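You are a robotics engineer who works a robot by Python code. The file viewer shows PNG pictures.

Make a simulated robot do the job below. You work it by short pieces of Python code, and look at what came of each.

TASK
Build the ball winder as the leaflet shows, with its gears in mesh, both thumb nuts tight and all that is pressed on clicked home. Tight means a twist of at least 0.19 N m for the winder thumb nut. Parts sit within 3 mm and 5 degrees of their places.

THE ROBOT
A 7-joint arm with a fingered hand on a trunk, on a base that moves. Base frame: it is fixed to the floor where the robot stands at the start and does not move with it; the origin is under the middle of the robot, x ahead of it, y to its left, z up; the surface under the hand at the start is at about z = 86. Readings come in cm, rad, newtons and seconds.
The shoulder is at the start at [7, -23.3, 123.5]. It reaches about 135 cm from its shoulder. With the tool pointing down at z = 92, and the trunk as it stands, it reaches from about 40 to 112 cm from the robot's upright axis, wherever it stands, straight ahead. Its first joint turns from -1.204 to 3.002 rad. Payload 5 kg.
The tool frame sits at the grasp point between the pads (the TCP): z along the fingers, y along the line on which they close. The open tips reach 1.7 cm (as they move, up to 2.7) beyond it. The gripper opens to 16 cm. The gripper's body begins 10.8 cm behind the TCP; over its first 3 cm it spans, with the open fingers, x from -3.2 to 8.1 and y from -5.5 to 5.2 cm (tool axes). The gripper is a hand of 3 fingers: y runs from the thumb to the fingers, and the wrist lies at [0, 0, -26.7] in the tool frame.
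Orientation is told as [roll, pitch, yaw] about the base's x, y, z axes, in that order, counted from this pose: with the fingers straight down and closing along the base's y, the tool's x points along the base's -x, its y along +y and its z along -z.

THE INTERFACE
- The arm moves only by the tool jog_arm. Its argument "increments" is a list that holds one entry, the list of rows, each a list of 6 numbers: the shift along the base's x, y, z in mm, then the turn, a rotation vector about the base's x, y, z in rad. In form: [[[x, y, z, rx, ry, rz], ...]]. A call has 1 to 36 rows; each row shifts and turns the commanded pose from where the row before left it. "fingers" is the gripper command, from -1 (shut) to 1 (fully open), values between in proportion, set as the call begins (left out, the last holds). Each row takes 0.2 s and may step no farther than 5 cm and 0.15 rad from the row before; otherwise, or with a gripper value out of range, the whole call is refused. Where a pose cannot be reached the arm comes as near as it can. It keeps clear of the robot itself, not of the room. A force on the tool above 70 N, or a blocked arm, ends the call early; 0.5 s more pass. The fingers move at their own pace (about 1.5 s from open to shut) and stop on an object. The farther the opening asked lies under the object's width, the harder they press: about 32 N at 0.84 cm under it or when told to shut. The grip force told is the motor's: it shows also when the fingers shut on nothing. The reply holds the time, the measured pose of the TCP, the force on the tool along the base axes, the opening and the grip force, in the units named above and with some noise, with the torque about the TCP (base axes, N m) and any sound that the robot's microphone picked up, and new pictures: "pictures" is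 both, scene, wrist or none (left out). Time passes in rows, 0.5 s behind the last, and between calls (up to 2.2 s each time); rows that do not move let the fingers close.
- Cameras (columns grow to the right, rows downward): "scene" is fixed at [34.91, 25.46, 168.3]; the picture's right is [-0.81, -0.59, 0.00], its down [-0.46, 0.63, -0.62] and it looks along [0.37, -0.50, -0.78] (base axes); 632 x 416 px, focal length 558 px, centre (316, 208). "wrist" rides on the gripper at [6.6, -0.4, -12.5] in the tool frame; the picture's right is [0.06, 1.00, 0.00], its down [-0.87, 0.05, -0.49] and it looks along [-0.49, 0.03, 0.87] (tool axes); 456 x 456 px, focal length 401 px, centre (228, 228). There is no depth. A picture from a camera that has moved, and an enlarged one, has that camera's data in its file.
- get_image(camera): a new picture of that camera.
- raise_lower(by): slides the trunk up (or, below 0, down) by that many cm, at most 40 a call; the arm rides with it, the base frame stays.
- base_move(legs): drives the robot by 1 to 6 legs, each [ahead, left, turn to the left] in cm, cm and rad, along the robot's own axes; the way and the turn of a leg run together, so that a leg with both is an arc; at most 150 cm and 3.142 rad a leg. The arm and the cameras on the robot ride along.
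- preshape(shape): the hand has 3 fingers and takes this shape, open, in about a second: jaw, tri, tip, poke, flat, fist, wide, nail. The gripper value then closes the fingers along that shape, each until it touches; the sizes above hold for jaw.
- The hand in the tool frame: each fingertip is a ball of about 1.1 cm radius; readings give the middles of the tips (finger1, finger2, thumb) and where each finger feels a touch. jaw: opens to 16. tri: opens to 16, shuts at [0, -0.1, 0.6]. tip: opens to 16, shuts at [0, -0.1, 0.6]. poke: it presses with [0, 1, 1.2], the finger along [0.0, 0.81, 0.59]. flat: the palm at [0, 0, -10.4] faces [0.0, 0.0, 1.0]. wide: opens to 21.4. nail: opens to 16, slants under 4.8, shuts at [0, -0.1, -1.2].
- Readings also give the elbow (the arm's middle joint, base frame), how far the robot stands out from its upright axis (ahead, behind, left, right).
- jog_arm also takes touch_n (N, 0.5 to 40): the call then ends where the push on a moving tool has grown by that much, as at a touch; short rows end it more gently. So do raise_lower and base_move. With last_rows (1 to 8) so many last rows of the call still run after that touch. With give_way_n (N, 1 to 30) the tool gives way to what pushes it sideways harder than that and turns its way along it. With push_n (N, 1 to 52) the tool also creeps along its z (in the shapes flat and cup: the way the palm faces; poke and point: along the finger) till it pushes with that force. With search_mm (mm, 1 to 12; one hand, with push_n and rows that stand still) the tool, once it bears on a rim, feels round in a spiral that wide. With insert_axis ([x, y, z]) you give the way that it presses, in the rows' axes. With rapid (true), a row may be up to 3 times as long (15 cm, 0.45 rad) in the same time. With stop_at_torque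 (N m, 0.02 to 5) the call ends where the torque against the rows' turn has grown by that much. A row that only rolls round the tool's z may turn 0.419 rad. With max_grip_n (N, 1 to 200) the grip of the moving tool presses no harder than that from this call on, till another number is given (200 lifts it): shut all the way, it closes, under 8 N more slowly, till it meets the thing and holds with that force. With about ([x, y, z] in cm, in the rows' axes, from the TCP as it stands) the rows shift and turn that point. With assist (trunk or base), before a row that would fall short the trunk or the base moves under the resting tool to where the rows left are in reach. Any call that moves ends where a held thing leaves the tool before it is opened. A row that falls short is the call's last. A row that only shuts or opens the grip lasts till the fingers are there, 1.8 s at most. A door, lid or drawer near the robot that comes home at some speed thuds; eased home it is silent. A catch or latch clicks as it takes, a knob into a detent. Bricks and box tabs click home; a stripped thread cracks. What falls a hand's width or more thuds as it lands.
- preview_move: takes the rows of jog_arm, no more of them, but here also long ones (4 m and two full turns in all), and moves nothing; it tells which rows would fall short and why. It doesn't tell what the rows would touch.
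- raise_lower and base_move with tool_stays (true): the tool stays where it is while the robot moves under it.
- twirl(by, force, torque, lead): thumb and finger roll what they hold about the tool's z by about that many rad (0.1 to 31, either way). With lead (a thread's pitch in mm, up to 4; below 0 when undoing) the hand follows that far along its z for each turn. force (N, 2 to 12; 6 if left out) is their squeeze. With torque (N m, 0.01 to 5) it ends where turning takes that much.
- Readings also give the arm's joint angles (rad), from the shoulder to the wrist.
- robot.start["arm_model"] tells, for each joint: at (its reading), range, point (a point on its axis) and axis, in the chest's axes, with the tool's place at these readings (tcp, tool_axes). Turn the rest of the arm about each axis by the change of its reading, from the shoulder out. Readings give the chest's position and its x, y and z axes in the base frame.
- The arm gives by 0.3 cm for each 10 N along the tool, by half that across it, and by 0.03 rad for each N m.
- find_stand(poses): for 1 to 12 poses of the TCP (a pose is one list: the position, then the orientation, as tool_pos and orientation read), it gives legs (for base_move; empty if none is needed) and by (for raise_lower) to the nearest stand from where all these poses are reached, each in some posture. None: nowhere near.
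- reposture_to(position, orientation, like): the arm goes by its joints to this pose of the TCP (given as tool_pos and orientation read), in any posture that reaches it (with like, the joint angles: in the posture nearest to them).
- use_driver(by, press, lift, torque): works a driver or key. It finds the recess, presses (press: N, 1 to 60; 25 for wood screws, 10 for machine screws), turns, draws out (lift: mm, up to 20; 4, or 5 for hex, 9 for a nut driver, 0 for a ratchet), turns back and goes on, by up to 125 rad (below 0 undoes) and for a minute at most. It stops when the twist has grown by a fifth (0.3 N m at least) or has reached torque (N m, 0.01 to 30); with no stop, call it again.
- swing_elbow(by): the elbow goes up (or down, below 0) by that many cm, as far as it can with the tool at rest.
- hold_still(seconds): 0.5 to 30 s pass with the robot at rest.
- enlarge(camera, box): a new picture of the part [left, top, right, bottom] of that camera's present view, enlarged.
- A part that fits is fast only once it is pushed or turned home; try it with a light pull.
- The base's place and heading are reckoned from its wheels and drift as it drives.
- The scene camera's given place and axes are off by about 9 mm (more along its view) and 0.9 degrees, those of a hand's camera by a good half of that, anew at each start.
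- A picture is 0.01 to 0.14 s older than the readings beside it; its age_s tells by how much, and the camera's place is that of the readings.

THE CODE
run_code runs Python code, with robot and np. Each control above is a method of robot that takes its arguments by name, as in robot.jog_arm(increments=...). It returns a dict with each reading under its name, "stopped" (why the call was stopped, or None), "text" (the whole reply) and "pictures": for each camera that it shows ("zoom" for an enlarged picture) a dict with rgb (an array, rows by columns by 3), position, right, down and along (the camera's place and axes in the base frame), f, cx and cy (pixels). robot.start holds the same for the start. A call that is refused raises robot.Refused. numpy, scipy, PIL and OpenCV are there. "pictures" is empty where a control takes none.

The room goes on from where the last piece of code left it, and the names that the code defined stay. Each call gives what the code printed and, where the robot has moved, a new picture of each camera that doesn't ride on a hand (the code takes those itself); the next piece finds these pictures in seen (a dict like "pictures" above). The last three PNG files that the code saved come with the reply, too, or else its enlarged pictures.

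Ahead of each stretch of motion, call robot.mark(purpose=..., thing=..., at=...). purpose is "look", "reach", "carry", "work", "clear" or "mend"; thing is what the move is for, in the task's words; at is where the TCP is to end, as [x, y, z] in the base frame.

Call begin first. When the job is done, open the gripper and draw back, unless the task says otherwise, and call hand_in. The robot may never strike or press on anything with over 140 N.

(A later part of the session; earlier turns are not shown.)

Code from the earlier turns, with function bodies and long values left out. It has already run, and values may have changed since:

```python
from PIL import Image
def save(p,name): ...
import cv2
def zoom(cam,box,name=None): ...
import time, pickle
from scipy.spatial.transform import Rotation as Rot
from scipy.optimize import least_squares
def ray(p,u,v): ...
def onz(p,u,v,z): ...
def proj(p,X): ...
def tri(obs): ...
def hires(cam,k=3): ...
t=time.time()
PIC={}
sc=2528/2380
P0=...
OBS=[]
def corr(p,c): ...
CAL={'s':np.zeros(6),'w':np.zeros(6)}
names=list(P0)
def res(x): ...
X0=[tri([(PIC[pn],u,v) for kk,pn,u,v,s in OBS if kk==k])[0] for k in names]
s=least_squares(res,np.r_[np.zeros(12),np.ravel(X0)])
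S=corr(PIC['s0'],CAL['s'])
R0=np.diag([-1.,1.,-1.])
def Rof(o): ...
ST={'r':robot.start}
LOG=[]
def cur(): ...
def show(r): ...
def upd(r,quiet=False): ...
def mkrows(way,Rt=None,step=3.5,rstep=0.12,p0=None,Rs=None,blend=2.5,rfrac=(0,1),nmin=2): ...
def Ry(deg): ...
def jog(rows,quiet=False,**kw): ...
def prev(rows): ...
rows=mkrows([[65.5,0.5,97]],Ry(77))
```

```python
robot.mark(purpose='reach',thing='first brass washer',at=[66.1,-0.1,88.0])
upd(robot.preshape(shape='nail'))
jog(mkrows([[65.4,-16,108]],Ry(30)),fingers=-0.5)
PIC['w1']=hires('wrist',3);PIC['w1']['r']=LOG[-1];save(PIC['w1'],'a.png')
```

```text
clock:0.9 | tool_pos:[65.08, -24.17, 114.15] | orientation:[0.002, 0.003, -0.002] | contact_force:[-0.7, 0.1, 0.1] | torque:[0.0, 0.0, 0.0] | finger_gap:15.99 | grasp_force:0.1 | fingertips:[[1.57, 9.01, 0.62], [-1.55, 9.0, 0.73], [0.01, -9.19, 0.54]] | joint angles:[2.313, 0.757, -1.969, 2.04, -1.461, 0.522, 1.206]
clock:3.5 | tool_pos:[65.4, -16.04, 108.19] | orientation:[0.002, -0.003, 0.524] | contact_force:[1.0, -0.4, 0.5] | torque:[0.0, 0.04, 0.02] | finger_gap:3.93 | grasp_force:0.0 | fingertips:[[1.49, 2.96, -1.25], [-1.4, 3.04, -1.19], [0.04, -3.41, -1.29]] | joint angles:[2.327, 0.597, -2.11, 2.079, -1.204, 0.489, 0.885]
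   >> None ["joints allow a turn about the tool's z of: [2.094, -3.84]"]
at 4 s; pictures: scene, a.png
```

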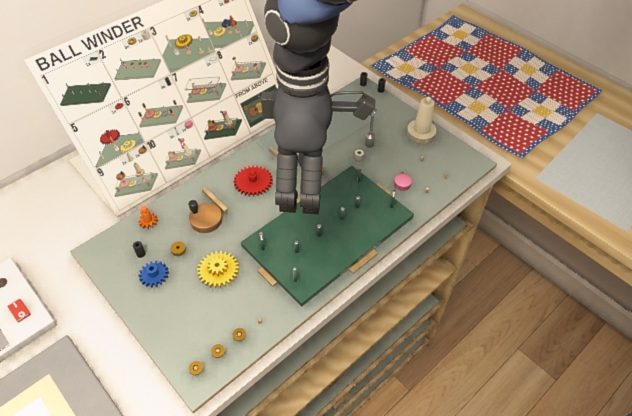

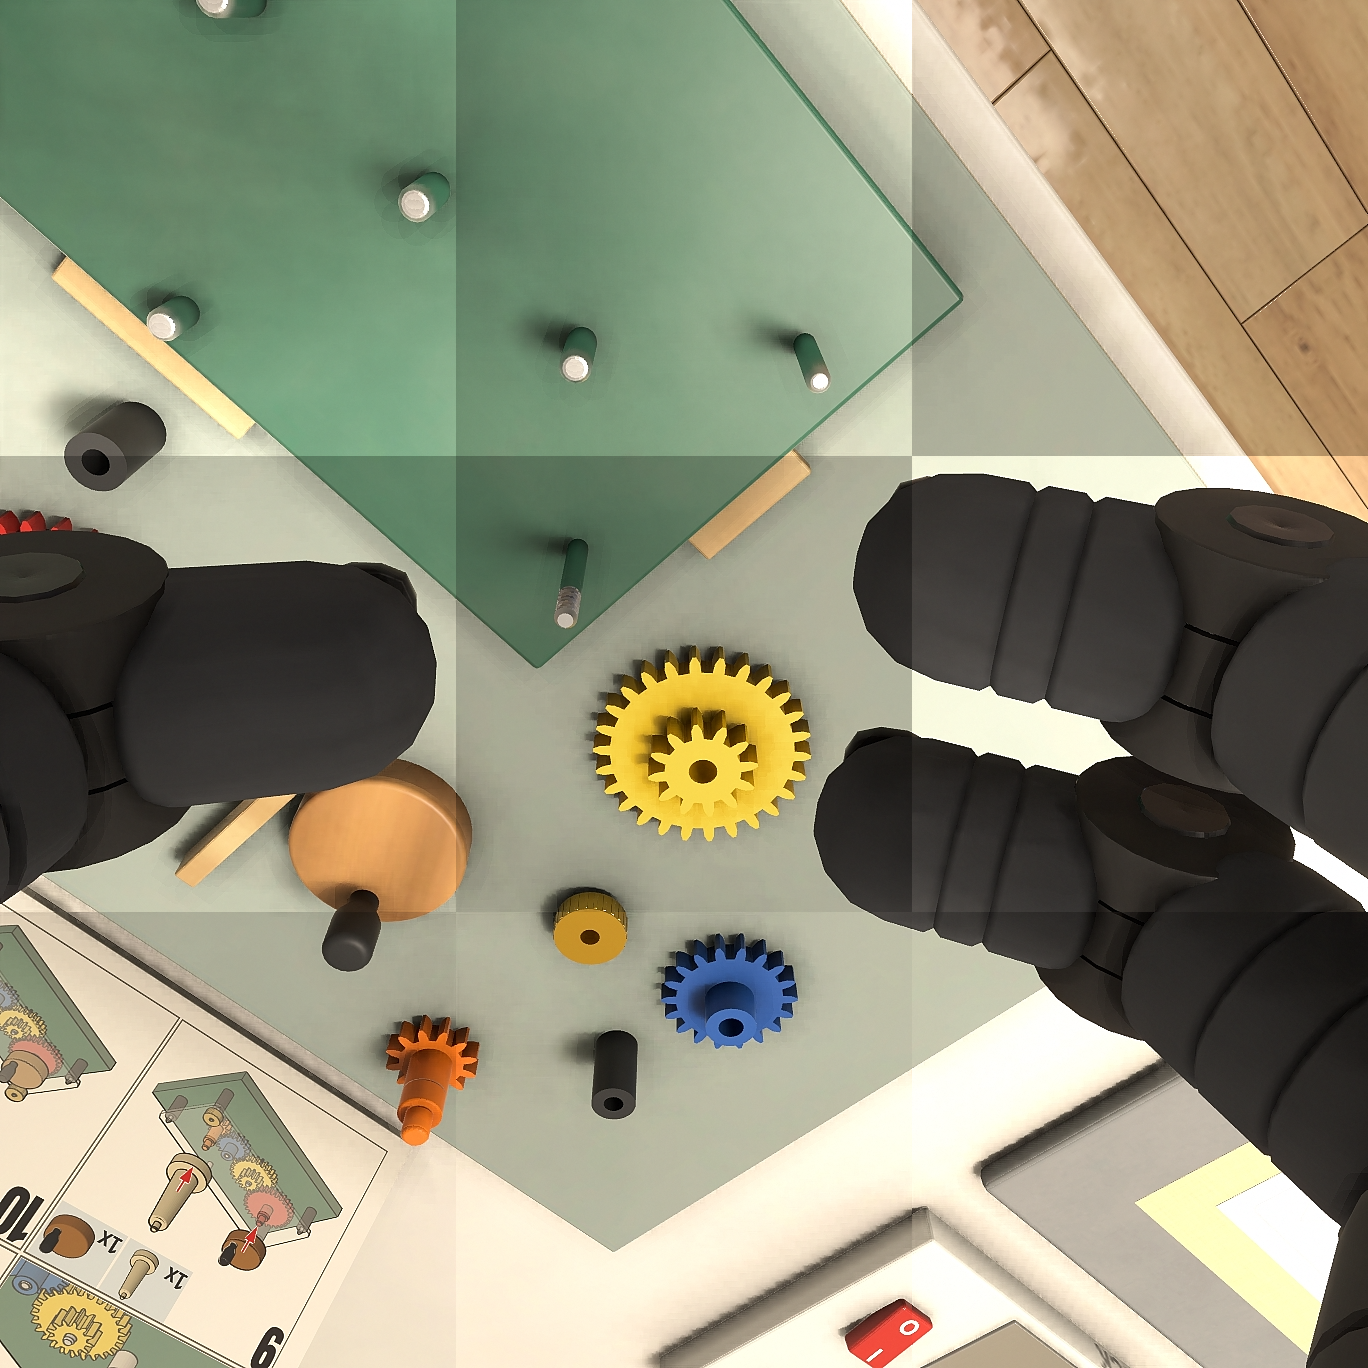

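```python
def snap(n,k=3,fn=None):
    PIC[n]=hires('wrist',k);PIC[n]['r']=LOG[-1]
    if fn: save(PIC[n],fn)
    return PIC[n]
PIC['s1']=hires('scene',4)
jog(mkrows([[65.9,-6.5,99.5]],Ry(62)))
snap('w2',3,'a.png');
```

```text
clock:5.4 | tool_pos:[65.83, -6.57, 99.56] | orientation:[-0.003, 0.003, 1.083] | contact_force:[0.1, -0.6, 0.1] | torque:[0.0, -0.01, 0.02] | finger_gap:3.9 | grasp_force:0.2 | fingertips:[[1.49, 2.96, -1.25], [-1.4, 3.04, -1.19], [0.02, -3.27, -1.38]] | joint angles:[2.203, 0.415, -2.128, 2.056, -1.072, 0.375, 0.49]
   >> None ["joints allow a turn about the tool's z of: [2.443, -3.491]"]
at 5 s; pictures: scene, a.png
```

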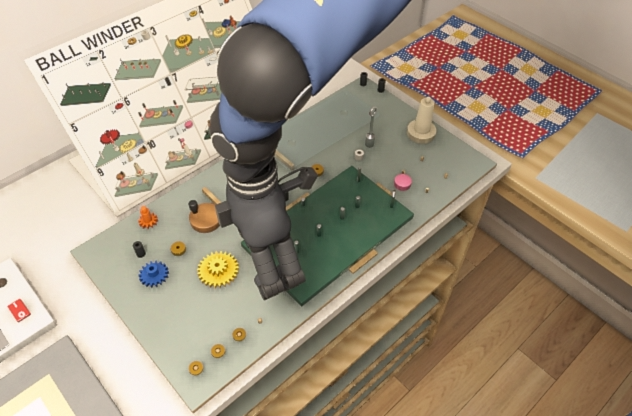

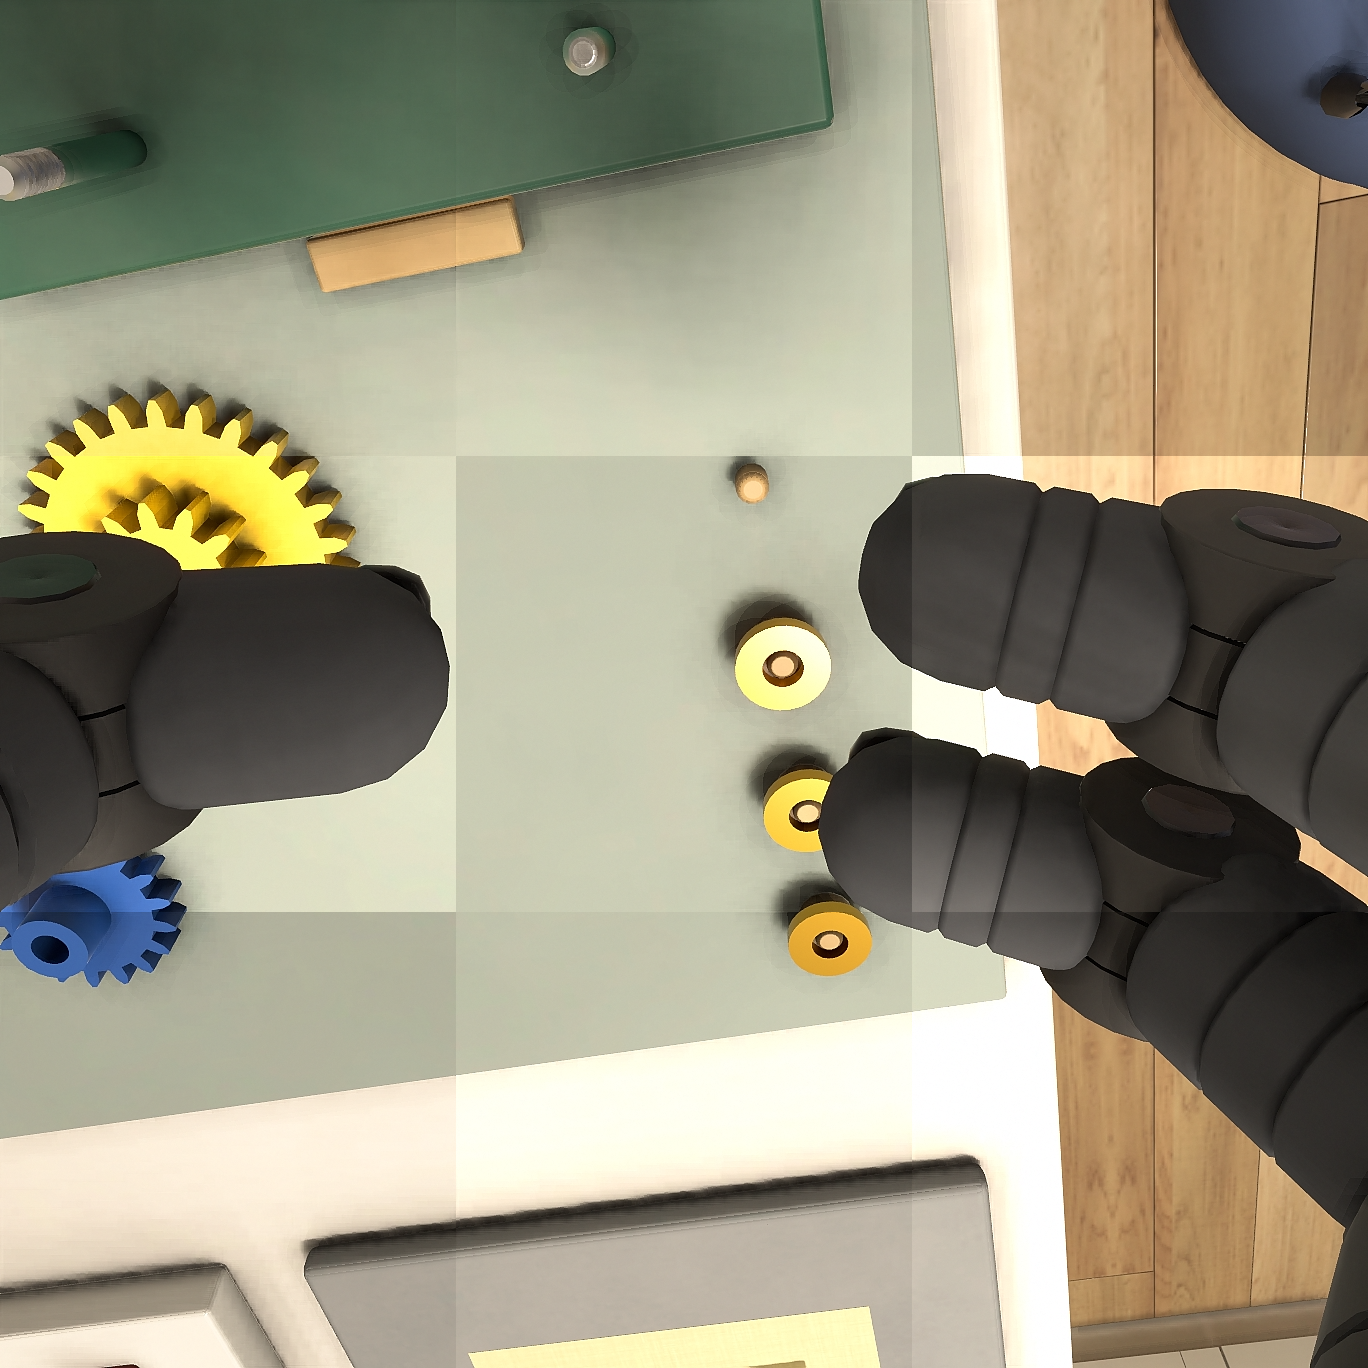

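```python
z=zoom('wrist',[225,190,360,325],'a.png')
def gray(p):
    if 'g' not in p: p['g']=cv2.GaussianBlur(p['rgb'].astype(np.float32),(0,0),0.8)
    return p['g']
from scipy.ndimage import map_coordinates
def samp(p,uv):
    g=gray(p);return np.stack([map_coordinates(g[...,c],[uv[...,1]-0.5,uv[...,0]-0.5],order=1,mode='nearest') for c in range(3)],-1)
def circ(X,r,n=72,a=None):
    a=np.linspace(0,2*np.pi,n,endpoint=False) if a is None else a
    return np.asarray(X)+r*np.stack([np.cos(a),np.sin(a),0*a],1)
def edges(p,X,r,w,n=72,a=None,sign=0):
    c=proj(p,X);E=proj(p,circ(X,r,n,a));N=E-c;N/=np.linalg.norm(N,axis=1)[:,None]
    t=np.arange(-w,w+.01,0.25);uv=E[:,None]+N[:,None]*t[None,:,None]
    I=samp(p,uv);D=np.gradient(I,axis=1)
    G=np.linalg.norm(D,axis=2) if sign==0 else sign*D.sum(2)
    i=G.argmax(1);ok=(i>0)&(i<len(t)-1)
    H,W=p['rgb'].shape[:2];pts=uv[np.arange(len(i)),i]
    ok&=(pts[:,0]>2)&(pts[:,0]<W-2)&(pts[:,1]>2)&(pts[:,1]<H-2)
    return pts[ok],G.max(1)[ok]
def bp(p,uv,z):
    d=p['along']+np.outer((uv[:,0]-p['cx'])/p['f'],p['right'])+np.outer((uv[:,1]-p['cy'])/p['f'],p['down'])
    return p['position']+d*((z-p['position'][2])/d[:,2])[:,None]
def fitc(p,uv0,z,r,w=6,sign=0,a=None,it=3,fixr=False):
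    """fit a level circle at height z; returns centre, radius, rms(px), pixel of centre"""
    X=onz(p,uv0[0],uv0[1],z)
    for i in range(it):
        pts,g=edges(p,X,r,w if i==0 else max(2.5,w/2),a=a,sign=sign);Q=bp(p,pts,z)[:,:2]
        px=np.linalg.norm(X-p['position'])/p['f']
        s=least_squares(lambda x:(np.linalg.norm(Q-x[:2],axis=1)-(r if fixr else x[2]))/px,[X[0],X[1],r],loss='cauchy',f_scale=0.6)
        X=np.array([s.x[0],s.x[1],z]);r=r if fixr else s.x[2]
    return X,r,np.median(np.abs(s.fun)),proj(p,X)
def C(n):
    q=corr(PIC[n],CAL[n[0]]+CAL.get('d'+n,0)); 
    q['g']=gray(PIC[n]);return q
def tile(items,fn,half=45,sc_=3,cols=6):
    ims=[]
    for p,uv,curves,lab in items:
        u,v=uv;M=np.array([[sc_,0,-(u-half-0.5)*sc_-0.5],[0,sc_,-(v-half-0.5)*sc_-0.5]],float)
        im=cv2.warpAffine(p['rgb'],M,(2*half*sc_,2*half*sc_),flags=cv2.INTER_CUBIC)
        for cv_ in curves:
            for q in np.atleast_2d(cv_):
                x,y=(q-[u-half,v-half])*sc_-0.5;cv2.circle(im,(int(round(x)),int(round(y))),1,(255,0,255),-1)
        cv2.putText(im,lab,(3,14),0,0.5,(0,255,255),1);ims.append(im)
    cols=min(cols,len(ims))
    while len(ims)%cols:ims.append(ims[0]*0)
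    Image.fromarray(np.vstack([np.hstack(ims[i:i+cols]) for i in range(0,len(ims),cols)])).save(fn)
# name: z, radius, sign
F={'ax1':(91.4,.26,-1),'ax2':(91.4,.26,-1),'ax3':(91.4,.26,-1),'ax4':(91.4,.26,-1),'gpin':(90.4,.26,-1),'pBL':(93.4,.18,-1),'pFL':(92.4,.18,-1),'pBR':(92.4,.18,-1),'spacer':(88.7,.42,1),'nut2':(88.5,.3,1),'yel':(89.2,.42,1),'sl1':(90.2,.33,1),'sl2':(90.2,.33,1),'blue':(89.5,.42,1),'nut1':(88.5,.3,1),'w1':(88.5,1.1,0),'w2':(88.5,1.1,0),'w3':(88.5,1.1,0)}
G0={'w0':{k:P0[k][1] for k in F if k in P0},'w1':{'ax1':(576,368),'ax2':(415,204),'gpin':(163,325),'pBL':(565,620),'pFL':(820,382),'nut2':(590,937),'yel':(703,771),'sl1':(95,461),'sl2':(613,1104),'blue':(731,1027)},'w2':{'pFL':(584,53),'blue':(46,949),'w1':(783,668),'w3':(830,944)},'s1':{k:tuple(np.array(P0[k][0])*sc) for k in F if k in P0}}
G0['w0']['nut1']=(455,738)
for k,uv in {'w1':(901,1258),'w2':(821,1320),'w3':(738,1385),'nut1':(1196,637)}.items():G0['s1'][k]=tuple(np.array(uv)*sc)
items=[];MEAS={}
for pn,d in G0.items():
    p=C(pn)
    for k,uv in d.items():
        z,r,sg=F[k];X,rr,e,c=fitc(p,uv,z,r,w=4,sign=sg);MEAS[(k,pn)]=(c,e)
        items.append((p,c,[proj(p,circ(X,rr,24))],f'{pn} {k} {rr:.2f} {e:.1f}'))
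tile(items,'b.png',half=35,sc_=2,cols=10)
```

```text
at 5 s; pictures: a.png, b.png
```

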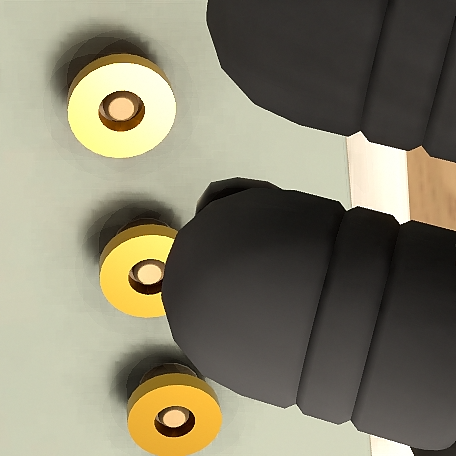

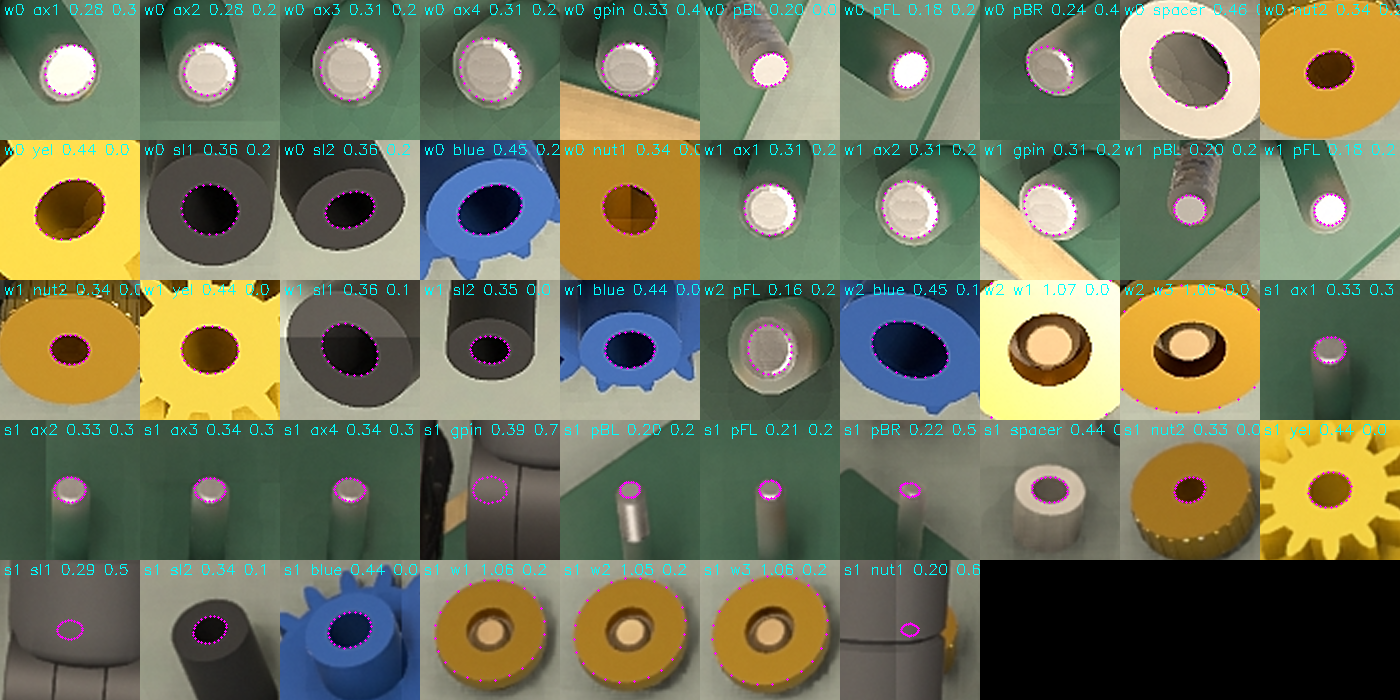

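```python
PIC['s2']=hires('scene',4)
for k in ['gpin','sl1','nut1']: MEAS.pop((k,'s1'))
p=C('s2')
for k in ['nut1']:
    X,rr,e,c=fitc(p,proj(p,onz(C('w0'),455,738,88.55)),F[k][0],F[k][1],w=5,sign=1);MEAS[(k,'s2')]=(c,e);print(k,rr,e)
p=C('s0')
for k in ['gpin','sl1']:
    X,rr,e,c=fitc(p,np.array(P0[k][0])*sc,F[k][0],F[k][1],w=4,sign=F[k][2]);MEAS[(k,'s0')]=(c,e);print(k,rr,e)
for k,a,b in [('matBL',(1658,1452),(613,1251))]:
    MEAS[(k,'w0')]=(np.array(a,float),.5);MEAS[(k,'w1')]=(np.array(b,float),.5);MEAS[(k,'s0')]=(np.array(P0[k][0])*sc,.7)
MEAS[('matFL','w2')]=(np.array([1006,998.]),.7);MEAS[('matFL','s0')]=(np.array([729,1548])*sc,1)
PT={}
def camfull(n,cal,d):
    p=PIC[n]
    if n[0]=='w':
        tp=np.array(p['r']['tool_pos']) if 'r' in p else np.array(robot.start['tool_pos'])
        dR=Rot.from_rotvec(d[:3]).as_matrix();q=dict(p)
        q['position']=tp+dR@(p['position']-tp)+d[3:]
        for a in ['right','down','along']:q[a]=dR@p[a]
        p=q
    return corr(p,cal)
DP={}
def C(n):
    gray(PIC[n]);return camfull(n,CAL[n[0]],DP.get(n,np.zeros(6)))
LEVEL=[['ax1','ax2','ax3','ax4'],['pFL','pBR'],['w1','w2','w3'],['nut1','nut2'],['sl1','sl2'],['matBL','matFL']]
EXTRA=[]
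def BA(verbose=True):
    nm=sorted({k for k,_ in MEAS});pics=sorted({p for _,p in MEAS});wp=[p for p in pics if p[0]=='w']
    X0=[]
    for k in nm:
        o=[(C(pn),*MEAS[(kk,pn)][0]) for kk,pn in MEAS if kk==k]
        X0.append(PT[k] if k in PT else (tri(o)[0] if len(o)>1 else onz(*o[0],F[k][0])))
    idx={pn:[(nm.index(k),MEAS[(k,q)]) for k,q in MEAS if q==pn] for pn in pics}
    def res(x):
        cal={'s':x[:6],'w':x[6:12]};D=x[12:12+6*len(wp)].reshape(-1,6);X=x[12+6*len(wp):].reshape(-1,3)
        r=[x[:3]/0.012,x[3:6]/0.7,x[6:9]/0.007,x[9:12]/0.35,(D/[.002,.002,.002,.035,.035,.035]).ravel()]
        for pn in pics:
            c=camfull(pn,cal[pn[0]],D[wp.index(pn)] if pn in wp else None)
            ii=[i for i,_ in idx[pn]];uv=np.array([m[0] for _,m in idx[pn]]);sg=np.array([0.3+2*m[1] for _,m in idx[pn]])
            r.append(((proj(c,X[ii])-uv)/sg[:,None]).ravel())
        for g in LEVEL:
            g=[nm.index(k) for k in g if k in nm]
            if len(g)>1:r.append((X[g[1:],2]-X[g[0],2])/0.02)
        for f in EXTRA:r.append(f(cal,dict(zip(nm,X))))
        return np.concatenate(r)
    s=least_squares(res,np.r_[CAL['s'],CAL['w'],np.ravel([DP.get(p,np.zeros(6)) for p in wp]),np.ravel(X0)],loss='soft_l1',f_scale=2,x_scale='jac')
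    CAL['s']=s.x[:6];CAL['w']=s.x[6:12]
    for i,p in enumerate(wp):DP[p]=s.x[12+6*i:18+6*i]
    X=s.x[12+6*len(wp):].reshape(-1,3);sd=np.sqrt(np.diag(np.linalg.pinv(s.jac.T@s.jac)))
    for k,x in zip(nm,X):PT[k]=x
    print('cost',round(s.cost,1),'n',len(s.fun),'cal w',CAL['w'].round(4).tolist(),'sd',sd[6:12].round(3))
    if verbose:
        for i,k in enumerate(nm):print(k,PT[k],sd[12+6*len(wp)+3*i:][:3].round(2),{pn:round(float(np.linalg.norm(proj(C(pn),PT[k])-MEAS[(kk,pn)][0])),1) for kk,pn in MEAS if kk==k})
        print({p:DP[p].round(3).tolist() for p in wp})
BA()
```

```text
nut1 0.32512861644617547 0.028225331395670183
gpin 0.2607291348766739 0.29612040138429024
sl1 0.34271188985647133 0.01522084401122521
cost 14.7 n 143 cal w [-0.0013, 0.0076, -0.0046, 0.0844, 0.4618, 0.3178] sd [0.003 0.004 0.005 0.128 0.218 0.337]
ax1 [ 67.894 -17.065  91.477] [0.14 0.13 0.45] {'w0': 0.8, 'w1': 0.5, 's1': 0.3}
ax2 [ 66.727 -22.028  91.478] [0.14 0.13 0.45] {'w0': 0.6, 'w1': 0.5, 's1': 0.3}
ax3 [ 65.461 -27.506  91.475] [0.15 0.14 0.45] {'w0': 0.1, 's1': 0.4}
ax4 [ 64.578 -31.246  91.476] [0.16 0.14 0.45] {'w0': 0.1, 's1': 0.3}
blue [85.401 -0.126 89.611] [0.27 0.25 0.46] {'w0': 0.1, 'w1': 0.0, 'w2': 0.1, 's1': 0.0}
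gpin [ 73.011 -26.029  90.337] [0.18 0.17 0.47] {'w0': 1.2, 'w1': 0.3, 's0': 0.7}
matBL [100.976   4.668  87.402] [0.38 0.35 0.47] {'w0': 0.6, 'w1': 1.3, 's0': 1.0}
matFL [64.674 13.104 87.403] [0.21 0.25 0.46] {'w2': 1.4, 's0': 3.8}
nut1 [ 75.994 -34.908  88.656] [0.21 0.21 0.47] {'w0': 0.0, 's2': 0.1}
nut2 [85.35  -6.108 88.654] [0.26 0.24 0.47] {'w0': 0.2, 'w1': 0.0, 's1': 0.0}
pBL [ 72.968 -14.126  93.488] [0.17 0.16 0.45] {'w0': 0.1, 'w1': 0.5, 's1': 0.2}
pBR [ 67.673 -36.701  92.439] [0.19 0.18 0.45] {'w0': 0.3, 's1': 1.5}
pFL [ 64.695 -12.175  92.44 ] [0.13 0.12 0.45] {'w0': 0.2, 'w1': 0.5, 'w2': 0.0, 's1': 0.4}
sl1 [ 77.352 -26.158  90.277] [0.2  0.19 0.46] {'w0': 0.2, 'w1': 0.1, 's0': 0.1}
sl2 [90.345 -1.912 90.277] [0.3  0.28 0.46] {'w0': 0.3, 'w1': 0.1, 's1': 0.1}
spacer [ 71.478 -43.075  88.839] [0.23 0.22 0.48] {'w0': 0.0, 's1': 0.2}
w1 [66.325  0.417 88.632] [0.16 0.17 0.45] {'w2': 0.0, 's1': 0.2}
w2 [67.242  4.359 88.632] [0.18 0.19 0.45] {'s1': 0.0}
w3 [68.177  8.299 88.634] [0.2  0.22 0.45] {'w2': 0.1, 's1': 0.3}
yel [77.104 -6.989 89.294] [0.2  0.19 0.46] {'w0': 0.2, 'w1': 0.2, 's1': 0.0}
{'w0': [0.001, 0.001, 0.0, -0.027, -0.008, 0.002], 'w1': [0.001, -0.002, -0.001, 0.069, 0.024, 0.006], 'w2': [-0.001, 0.001, 0.001, -0.025, -0.015, -0.009]}
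at 5 s; pictures: 122_zoom.png, 123_zoom.png, 124_zoom.png
```

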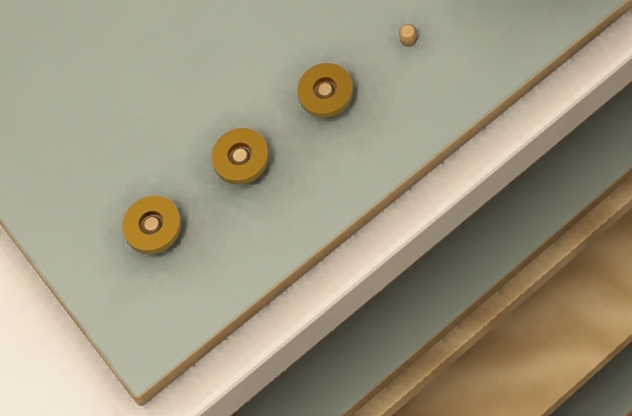

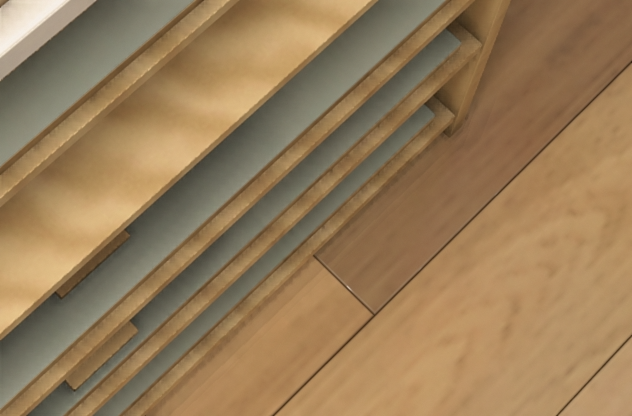

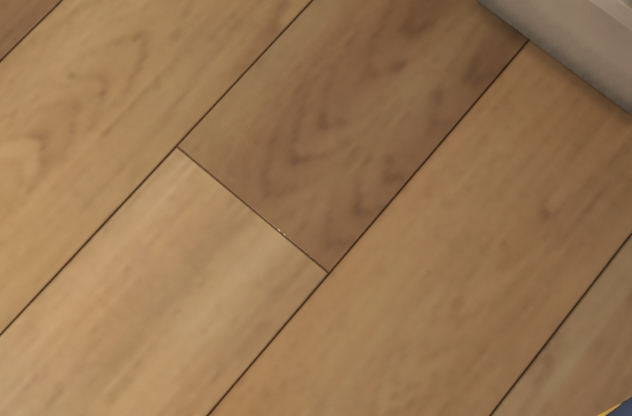

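```python
def dummy(): Image.fromarray(np.zeros((8,8,3),np.uint8)).save('d.png')
# nominal mount in tool frame
MM=[];TT=[]
for n in ['w1','w2']:
    p=PIC[n];R=Rof(p['r']['orientation']);MM.append(R.T@np.stack([p['right'],p['down'],p['along']],1));TT.append(R.T@(p['position']-p['r']['tool_pos']))
print(np.array(MM).round(4),np.array(TT))
Mn=np.mean(MM,0);Tn=np.mean(TT,0)
def toolcam(p,cal=None):
    q=dict(p);q['position']=Tn;q['right'],q['down'],q['along']=Mn.T
    return corr(q,CAL['w'] if cal is None else cal)
def ball(q,X,r,n=90):
    d=np.asarray(X)-q['position'];L=np.linalg.norm(d);d=d/L
    e1=np.cross(d,q['down']);e1/=np.linalg.norm(e1);e2=np.cross(d,e1);a=np.linspace(0,2*np.pi,n)
    return proj(q,q['position']+d*(L-r*r/L)+r*np.sqrt(1-r*r/L/L)*(np.outer(np.cos(a),e1)+np.outer(np.sin(a),e2)))
p=PIC['w2'];q=toolcam(p);print(q['position'])
im=(255*(p['rgb']/255.)**0.6).astype(np.uint8)
for t in p['r']['fingertips']:
    for u in ball(q,t,1.1):cv2.circle(im,(int(u[0]),int(u[1])),1,(255,0,255),-1)
Image.fromarray(im[420:1000,150:1200]).save('a.png')
```

```text
[[[ 0.06  -0.87  -0.489]
  [ 0.998  0.053  0.029]
  [ 0.001 -0.49   0.872]]

 [[ 0.06  -0.869 -0.491]
  [ 0.998  0.053  0.028]
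  [ 0.002 -0.492  0.871]]] [[  6.87   -0.256 -12.541]
 [  6.703  -0.382 -12.469]]
[  6.235  -0.201 -12.455]
at 5 s; pictures: a.png
```

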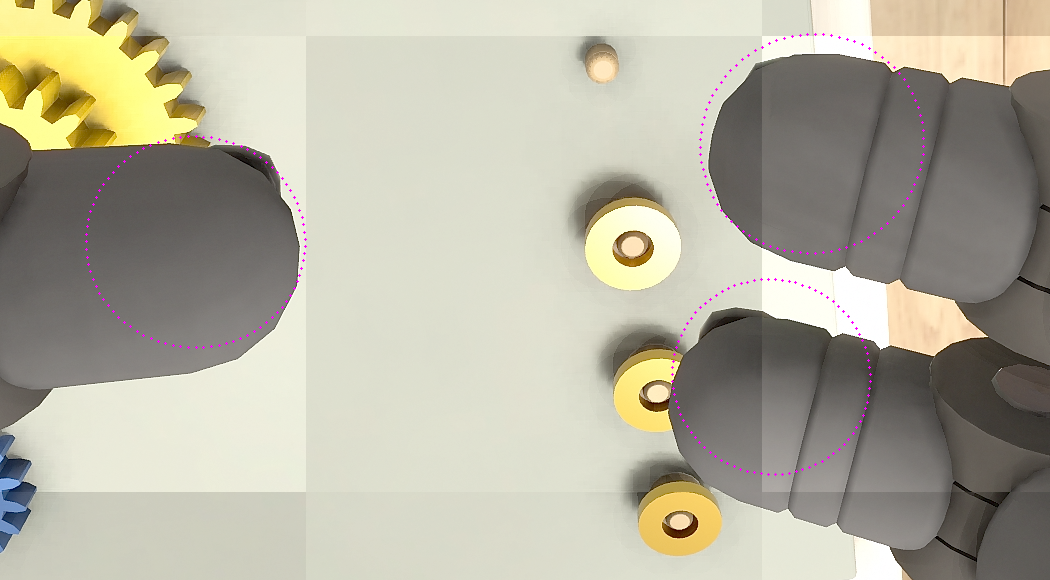

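```python
Tn=np.array([6.65,-0.38,-12.5])
def tcp_for(X,yaw,off):
    return np.asarray(X,float)-Ry(yaw)@np.asarray(off,float)
t=tcp_for(PT['w1'],77,[0,0.2,0]);t[2]=90.2;print(t)
r=jog(mkrows([[t[0],t[1]-0.5,93],t],Ry(77),rfrac=(0,0.8)),pictures='wrist')
w=r['pictures']['wrist'];R=Rof(r['orientation']);print(R.T@(w['position']-r['tool_pos']),w['position'],w['age_s'])
p=snap('w3',3,'a.png');print(p['position'],p['age_s'])
```

```text
[66.52   0.372 90.2  ]
clock:7.1 | tool_pos:[66.5, 0.57, 90.24] | orientation:[-0.001, -0.003, 1.344] | contact_force:[0.3, 0.0, 0.3] | torque:[-0.01, -0.01, -0.01] | finger_gap:3.9 | grasp_force:0.1 | fingertips:[[1.49, 2.96, -1.25], [-1.4, 3.04, -1.19], [0.02, -3.27, -1.38]] | joint angles:[2.066, 0.274, -2.155, 1.983, -0.99, 0.265, 0.302]
   >> None ["joints allow a turn about the tool's z of: [2.793, -3.316]"]
[  6.692  -0.426 -12.5  ] [ 65.39  -6.08 102.72] 0.044
[ 65.39  -6.08 102.72] 0.044
at 7 s; pictures: scene, a.png
```

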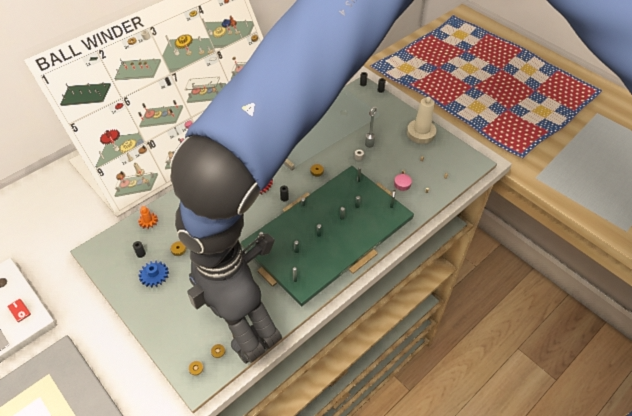

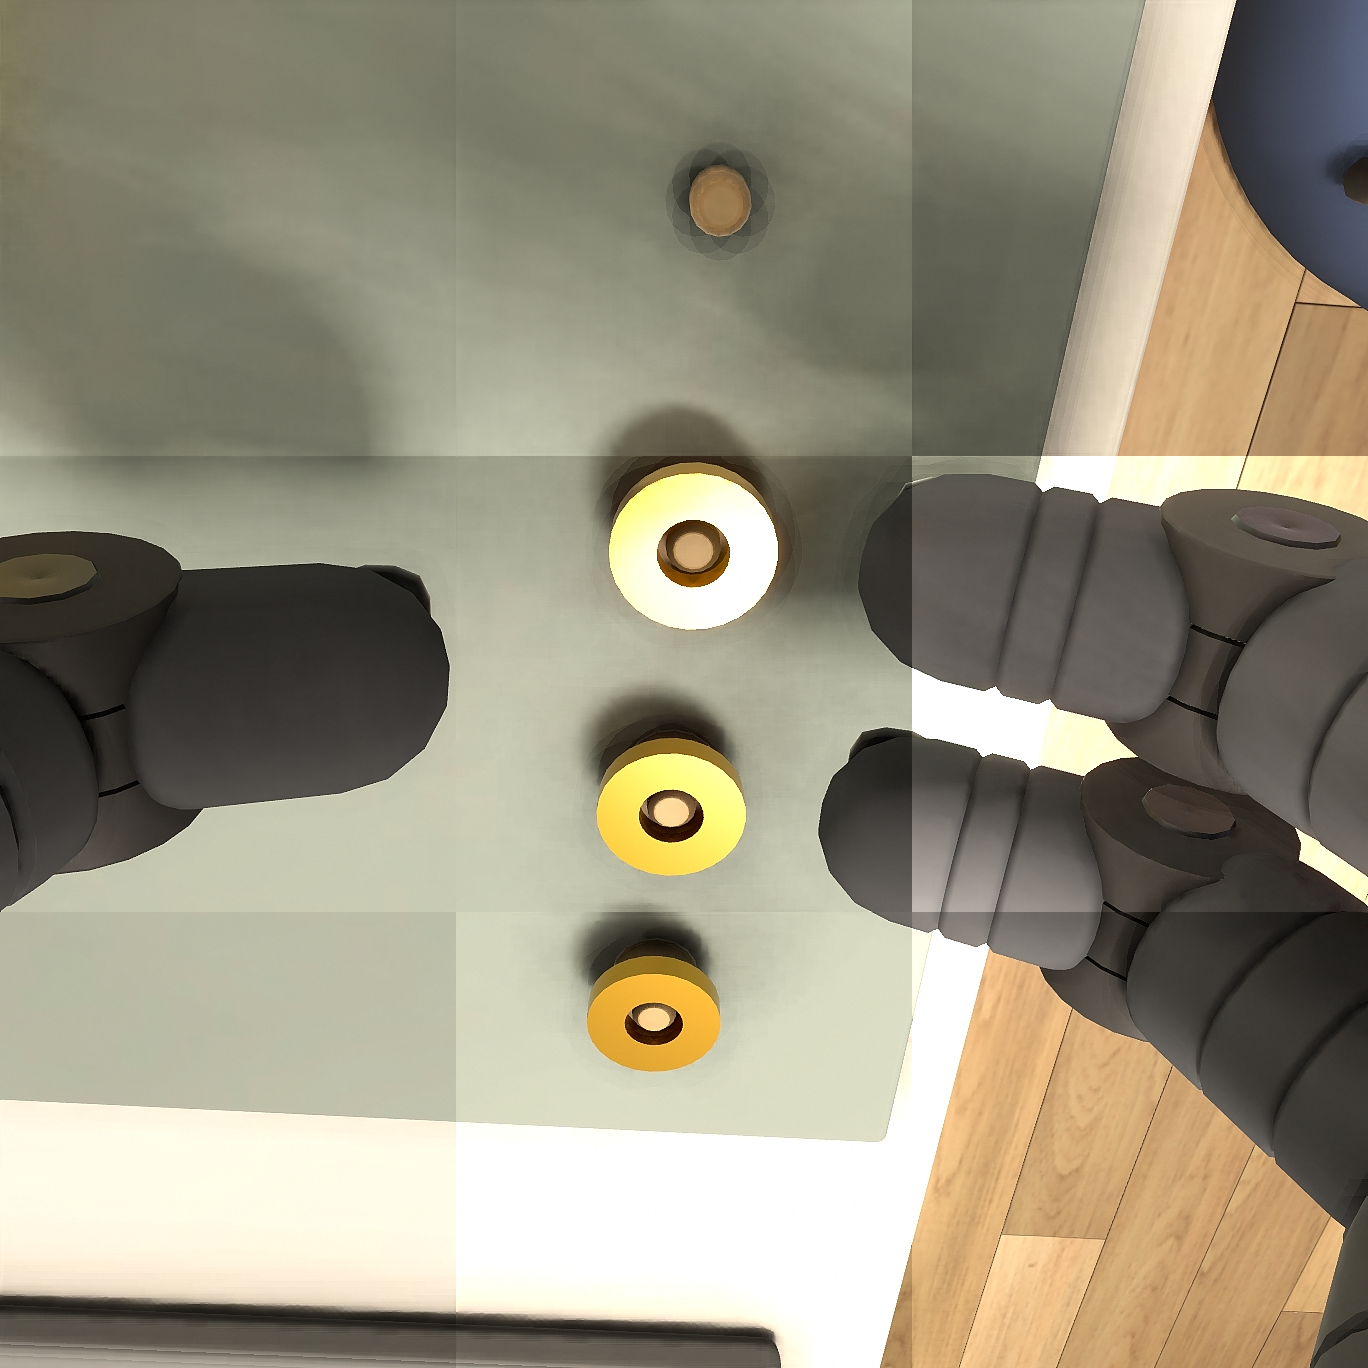

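```python
def addm(pn,keys,w=8,fn='b.png',half=60,guess={}):
    p=C(pn);items=[]
    for k in keys:
        z,r,sg=F[k];z=PT[k][2] if k in PT else z
        uv=guess[k] if k in guess else proj(p,PT[k])
        X,rr,e,c=fitc(p,uv,z,r,w=w,sign=sg);MEAS[(k,pn)]=(c,e)
        print(k,'r',round(rr,3),'e',round(e,2),'at',X,'d',(X-PT[k])[:2] if k in PT else '')
        items.append((p,c,[proj(p,circ(X,rr,24))],f'{k}'))
    if fn:tile(items,fn,half=half,sc_=2,cols=6)
for k in ['w1','w2','w3']:F[k]=(88.6,1.06,0)
addm('w3',['w1','w2','w3'],guess={'w1':(693,552),'w2':(671,814),'w3':(654,1022)},w=4,half=100)
BA(False)
for k in ['w1','w2','w3','ax1','ax2']:print(k,PT[k])
p=C('w3')
for k in ['w2','w3']:
    X=PT[k];R=Rof(p['r']['orientation'])
    print(k,'hole',fitc(p,proj(p,X),X[2],0.45,w=5)[1],[ (dz,proj(p,X+R[:,0]*1.06-[0,0,dz]).round(0).tolist()) for dz in (0,0.3,0.4,0.5)])
R=Rof(p['r']['orientation']);q=toolcam(p)
print('washer in tool',R.T@(PT['w1']-p['r']['tool_pos']),q['position'],DP['w3'])
```

```text
w1 r 1.07 e 0.19 at [66.197  0.548 88.632] d [-0.128  0.13 ]
w2 r 1.071 e 0.25 at [67.134  4.529 88.632] d [-0.108  0.171]
w3 r 1.071 e 0.23 at [68.074  8.517 88.634] d [-0.103  0.218]
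cost 17.9 n 155 cal w [-0.0021, 0.0103, -0.0101, 0.1912, 0.4254, 0.2149] sd [0.003 0.004 0.005 0.115 0.213 0.313]
w1 [66.066  0.383 88.903]
w2 [66.961  4.312 88.902]
w3 [67.862  8.24  88.907]
ax1 [ 67.728 -16.985  91.744]
ax2 [ 66.599 -21.924  91.745]
w2 hole 0.45750889224988794 [(0, [677.0, 753.0]), (0.3, [677.0, 742.0]), (0.4, [677.0, 738.0]), (0.5, [677.0, 734.0])]
w3 hole 0.459096459186656 [(0, [658.0, 974.0]), (0.3, [658.0, 960.0]), (0.4, [659.0, 956.0]), (0.5, [659.0, 951.0])]
washer in tool [0.284 0.383 1.336] [  6.186  -0.161 -12.521] [-0.001 -0.     0.     0.026 -0.023 -0.019]
at 7 s; pictures: b.png
```

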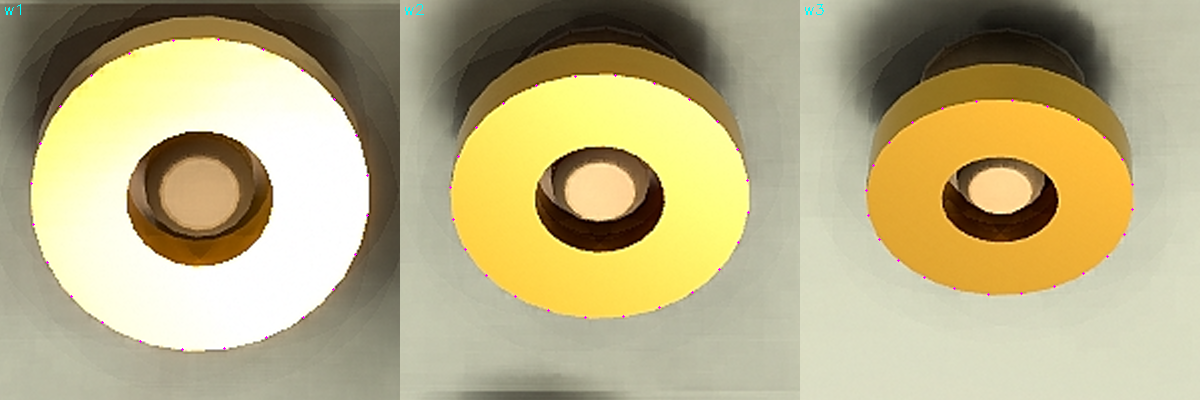

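```python
p=PIC['w3'];gray(p)
def arc(p,c,r,a0,a1,w=30):
    a=np.radians(np.arange(a0,a1,2.));N=np.stack([np.cos(a),np.sin(a)],1);t=np.arange(r-w,r+w,0.25)
    uv=np.array(c)+N[:,None]*t[None,:,None];G=np.gradient(samp(p,uv).sum(2),axis=1)
    return uv[np.arange(len(a)),G.argmax(1)]
A=[arc(p,(965,582),106,115,235,18),arc(p,(918,832),99,105,225,18),arc(p,(335,675),114,-35,75,18)]
tips=np.array(p['r']['fingertips'])
def tipres(cal,rad):
    q=toolcam(p,cal);out=[]
    for a,t,r in zip(A,tips,rad):
        d=np.array([ray(q,*u) for u in a]);out.append(np.linalg.norm(np.cross(t-q['position'],d),axis=1)-r)
    return out
s=least_squares(lambda x:np.r_[np.concatenate(tipres(np.r_[CAL['w'][:3],x[:3]],[x[3],x[3],x[4]]))/0.03,(x[3:]-[1.1,1.2])/0.02],[0,0,0,1.1,1.2])
print(s.x,np.std(s.fun)*0.03,toolcam(p,np.r_[CAL['w'][:3],s.x[:3]])['position'])
q=toolcam(p,np.r_[CAL['w'][:3],s.x[:3]])
im=p['rgb'].copy()
for t,r,a in zip(tips,[s.x[3],s.x[3],s.x[4]],A):
    for u in ball(q,t,r):cv2.circle(im,(int(u[0]),int(u[1])),1,(255,0,255),-1)
    for u in a:cv2.circle(im,(int(u[0]),int(u[1])),1,(0,255,0),-1)
Image.fromarray(im[420:1000,150:1200]).save('a.png')
```

```text
[0.174 0.172 1.258 1.135 1.25 ] 0.041358308711124225 [  5.894  -0.161 -11.488]
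at 7 s; pictures: a.png
```

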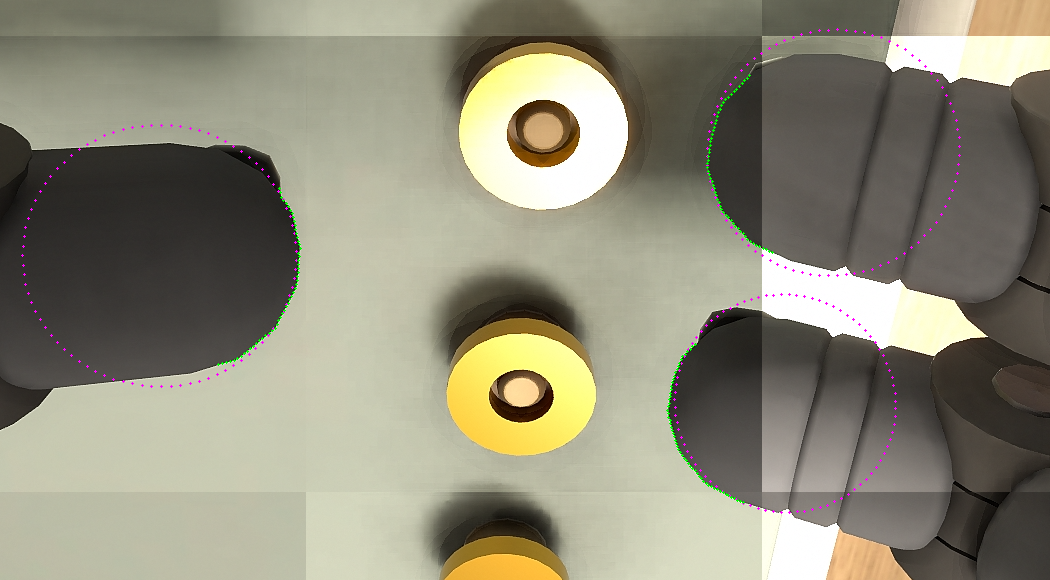

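```python
def lin(d,step=0.5):
    d=np.asarray(d,float);n=max(1,int(np.ceil(np.linalg.norm(d)/step-1e-9)))
    return [list(map(float,np.r_[d*10/n,0,0,0]))]*n
Z=[0.,0,0,0,0,0]
d=Ry(77)@[0.15,0.18,0]
r=jog(lin(d+[0,0,-2.0],0.5)+lin([0,0,-2.0],0.2),touch_n=2)
snap('w4',3);Image.fromarray(PIC['w4']['rgb'][400:1100,150:1200]).save('a.png')
```

```text
clock:10.0 | tool_pos:[66.36, 0.5, 87.05] | orientation:[0.001, -0.003, 1.344] | contact_force:[0.4, 0.6, 0.3] | torque:[0.0, 0.0, -0.04] | finger_gap:3.89 | grasp_force:0.0 | fingertips:[[1.57, 3.13, -1.23], [-1.4, 3.04, -1.19], [0.02, -3.27, -1.38]] | joint angles:[2.021, 0.269, -2.168, 1.979, -0.979, 0.218, 0.3]
   >> stopped in row 12: the force on the tool changed by as much as was asked; the commanded pose now lies on the row's line, as far along as the tool got ['touch: [-, -, [-0.01, -3.17, -0.04]]', "joints allow a turn about the tool's z of: [2.793, -3.316]", "stopped in row 12: the force on the tool changed by as much as was asked; the commanded pose now lies on the row's line, as far along as the tool got"]
at 10 s; pictures: scene, a.png
```

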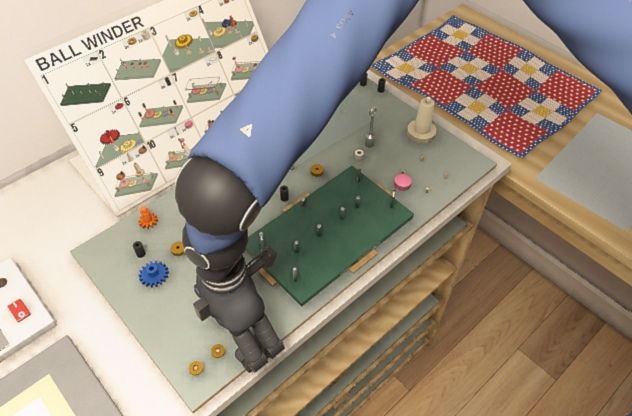

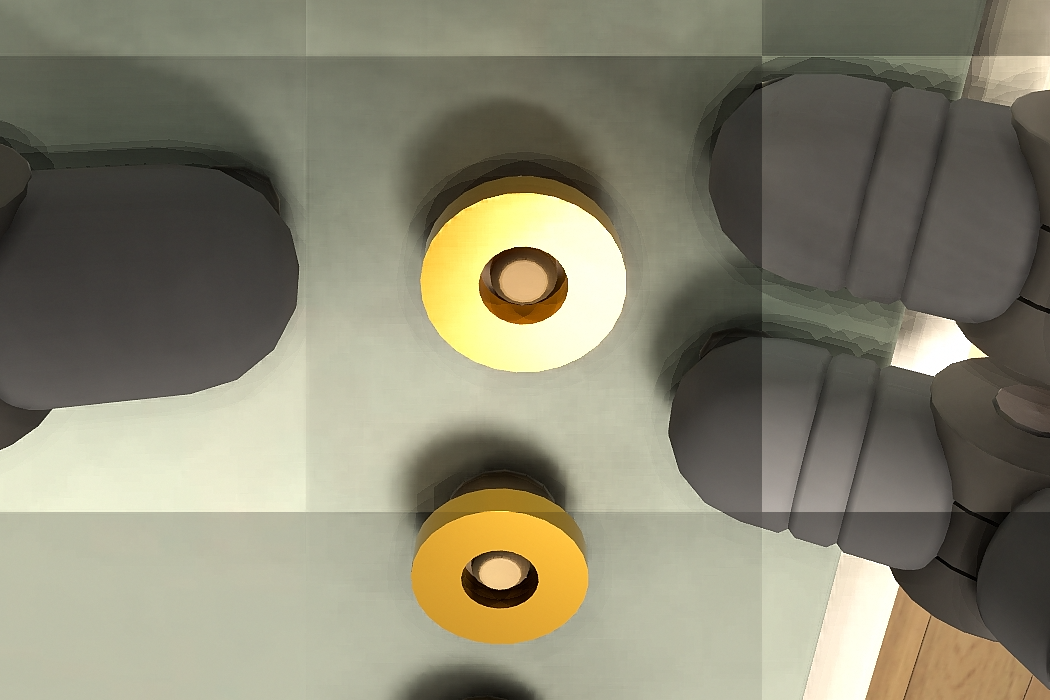

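```python
addm('w4',['w1','w2'],guess={'w1':(673,683),'w2':(650,978)},w=4,half=110,fn=None)
MEAS[('matFL','w3')]=(np.array([885,1141.]),1.5)
ZM=87.07
EXTRA[:]=[lambda cal,X:np.array([(X['matBL'][2]-ZM)/0.04])]
BA()
p=C('w4');R=Rof(p['r']['orientation']);print('washer in tool',R.T@(PT['w1']-p['r']['tool_pos']),toolcam(p)['position'])
dummy()
```

```text
w1 r 1.05 e 0.25 at [65.952  0.29  88.903] d [-0.114 -0.094]
w2 r 1.052 e 0.27 at [66.843  4.216 88.902] d [-0.117 -0.096]
cost 22.2 n 168 cal w [-0.0002, 0.0119, -0.0092, 0.0939, 0.2679, 0.6536] sd [0.003 0.004 0.005 0.105 0.147 0.103]
ax1 [ 67.789 -16.998  91.151] [0.1  0.14 0.11] {'w0': 0.8, 'w1': 0.5, 's1': 0.4}
ax2 [ 66.654 -21.956  91.153] [0.11 0.13 0.11] {'w0': 0.7, 'w1': 0.5, 's1': 0.3}
ax3 [ 65.423 -27.43   91.15 ] [0.13 0.13 0.11] {'w0': 0.1, 's1': 0.4}
ax4 [ 64.565 -31.167  91.151] [0.14 0.13 0.11] {'w0': 0.1, 's1': 0.3}
blue [85.154  0.014 89.265] [0.17 0.24 0.08] {'w0': 0.1, 'w1': 0.1, 'w2': 0.2, 's1': 0.1}
gpin [ 72.948 -25.91   89.999] [0.14 0.17 0.13] {'w0': 1.2, 'w1': 0.3, 's0': 0.7}
matBL [100.633   4.878  87.075] [0.25 0.32 0.04] {'w0': 0.5, 'w1': 1.3, 's0': 1.5}
matFL [64.392 13.126 87.079] [0.17 0.18 0.04] {'w2': 1.3, 's0': 4.3, 'w3': 1.4}
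nut1 [ 75.976 -34.753  88.311] [0.17 0.19 0.08] {'w0': 0.1, 's2': 0.1}
nut2 [85.138 -5.956 88.309] [0.16 0.23 0.08] {'w0': 0.1, 'w1': 0.0, 's1': 0.0}
pBL [ 72.837 -14.035  93.15 ] [0.11 0.16 0.1 ] {'w0': 0.1, 'w1': 0.5, 's1': 0.3}
pBR [ 67.683 -36.586  92.119] [0.18 0.15 0.11] {'w0': 0.3, 's1': 1.6}
pFL [ 64.57  -12.14   92.121] [0.08 0.12 0.11] {'w0': 0.1, 'w1': 0.5, 'w2': 0.1, 's1': 0.4}
sl1 [ 77.282 -26.014  89.926] [0.14 0.19 0.08] {'w0': 0.2, 'w1': 0.2, 's0': 0.1}
sl2 [90.097 -1.74  89.926] [0.19 0.26 0.08] {'w0': 0.2, 'w1': 0.1, 's1': 0.1}
spacer [ 71.519 -42.93   88.496] [0.21 0.19 0.15] {'w0': 0.0, 's1': 0.3}
w1 [66.111  0.434 88.329] [0.11 0.14 0.08] {'w2': 0.1, 's1': 0.3, 'w3': 0.2, 'w4': 0.4}
w2 [67.009  4.382 88.331] [0.13 0.16 0.08] {'s1': 0.2, 'w3': 0.2, 'w4': 0.2}
w3 [67.913  8.318 88.332] [0.15 0.17 0.08] {'w2': 0.1, 's1': 0.3, 'w3': 0.3}
yel [76.916 -6.886 88.96 ] [0.13 0.19 0.08] {'w0': 0.2, 'w1': 0.2, 's1': 0.0}
{'w0': [-0.0, 0.001, 0.0, -0.017, -0.016, -0.007], 'w1': [0.001, -0.002, -0.001, 0.051, 0.023, 0.011], 'w2': [0.0, 0.001, 0.001, -0.101, 0.006, 0.015], 'w3': [-0.001, 0.0, 0.0, -0.012, -0.046, -0.037], 'w4': [-0.0, 0.0, -0.0, 0.06, 0.029, 0.011]}
washer in tool [ 0.116  0.23  -1.279] [  6.102  -0.254 -12.062]
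at 10 s; pictures: d.png
```

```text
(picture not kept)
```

```python
r=jog([Z],fingers=-1,max_grip_n=8)
snap('w5',3);Image.fromarray(PIC['w5']['rgb'][400:1100,150:1200]).save('a.png')
```

```text
clock:10.7 | tool_pos:[66.37, 0.51, 87.05] | orientation:[0.001, -0.003, 1.344] | contact_force:[-0.2, 0.1, 0.0] | torque:[0.0, -0.02, -0.02] | finger_gap:2.92 | grasp_force:0.1 | fingertips:[[1.57, 2.45, -1.17], [-1.51, 2.22, -1.22], [-0.02, -2.57, -1.29]] | joint angles:[2.021, 0.269, -2.168, 1.979, -0.979, 0.218, 0.3]
   >> None ['mean force: [0.32, -0.34, 0.9]', 'touch: [-, -, [-0.03, -2.64, -0.12]]', "joints allow a turn about the tool's z of: [2.793, -3.316]"]
at 11 s; pictures: scene, a.png
```

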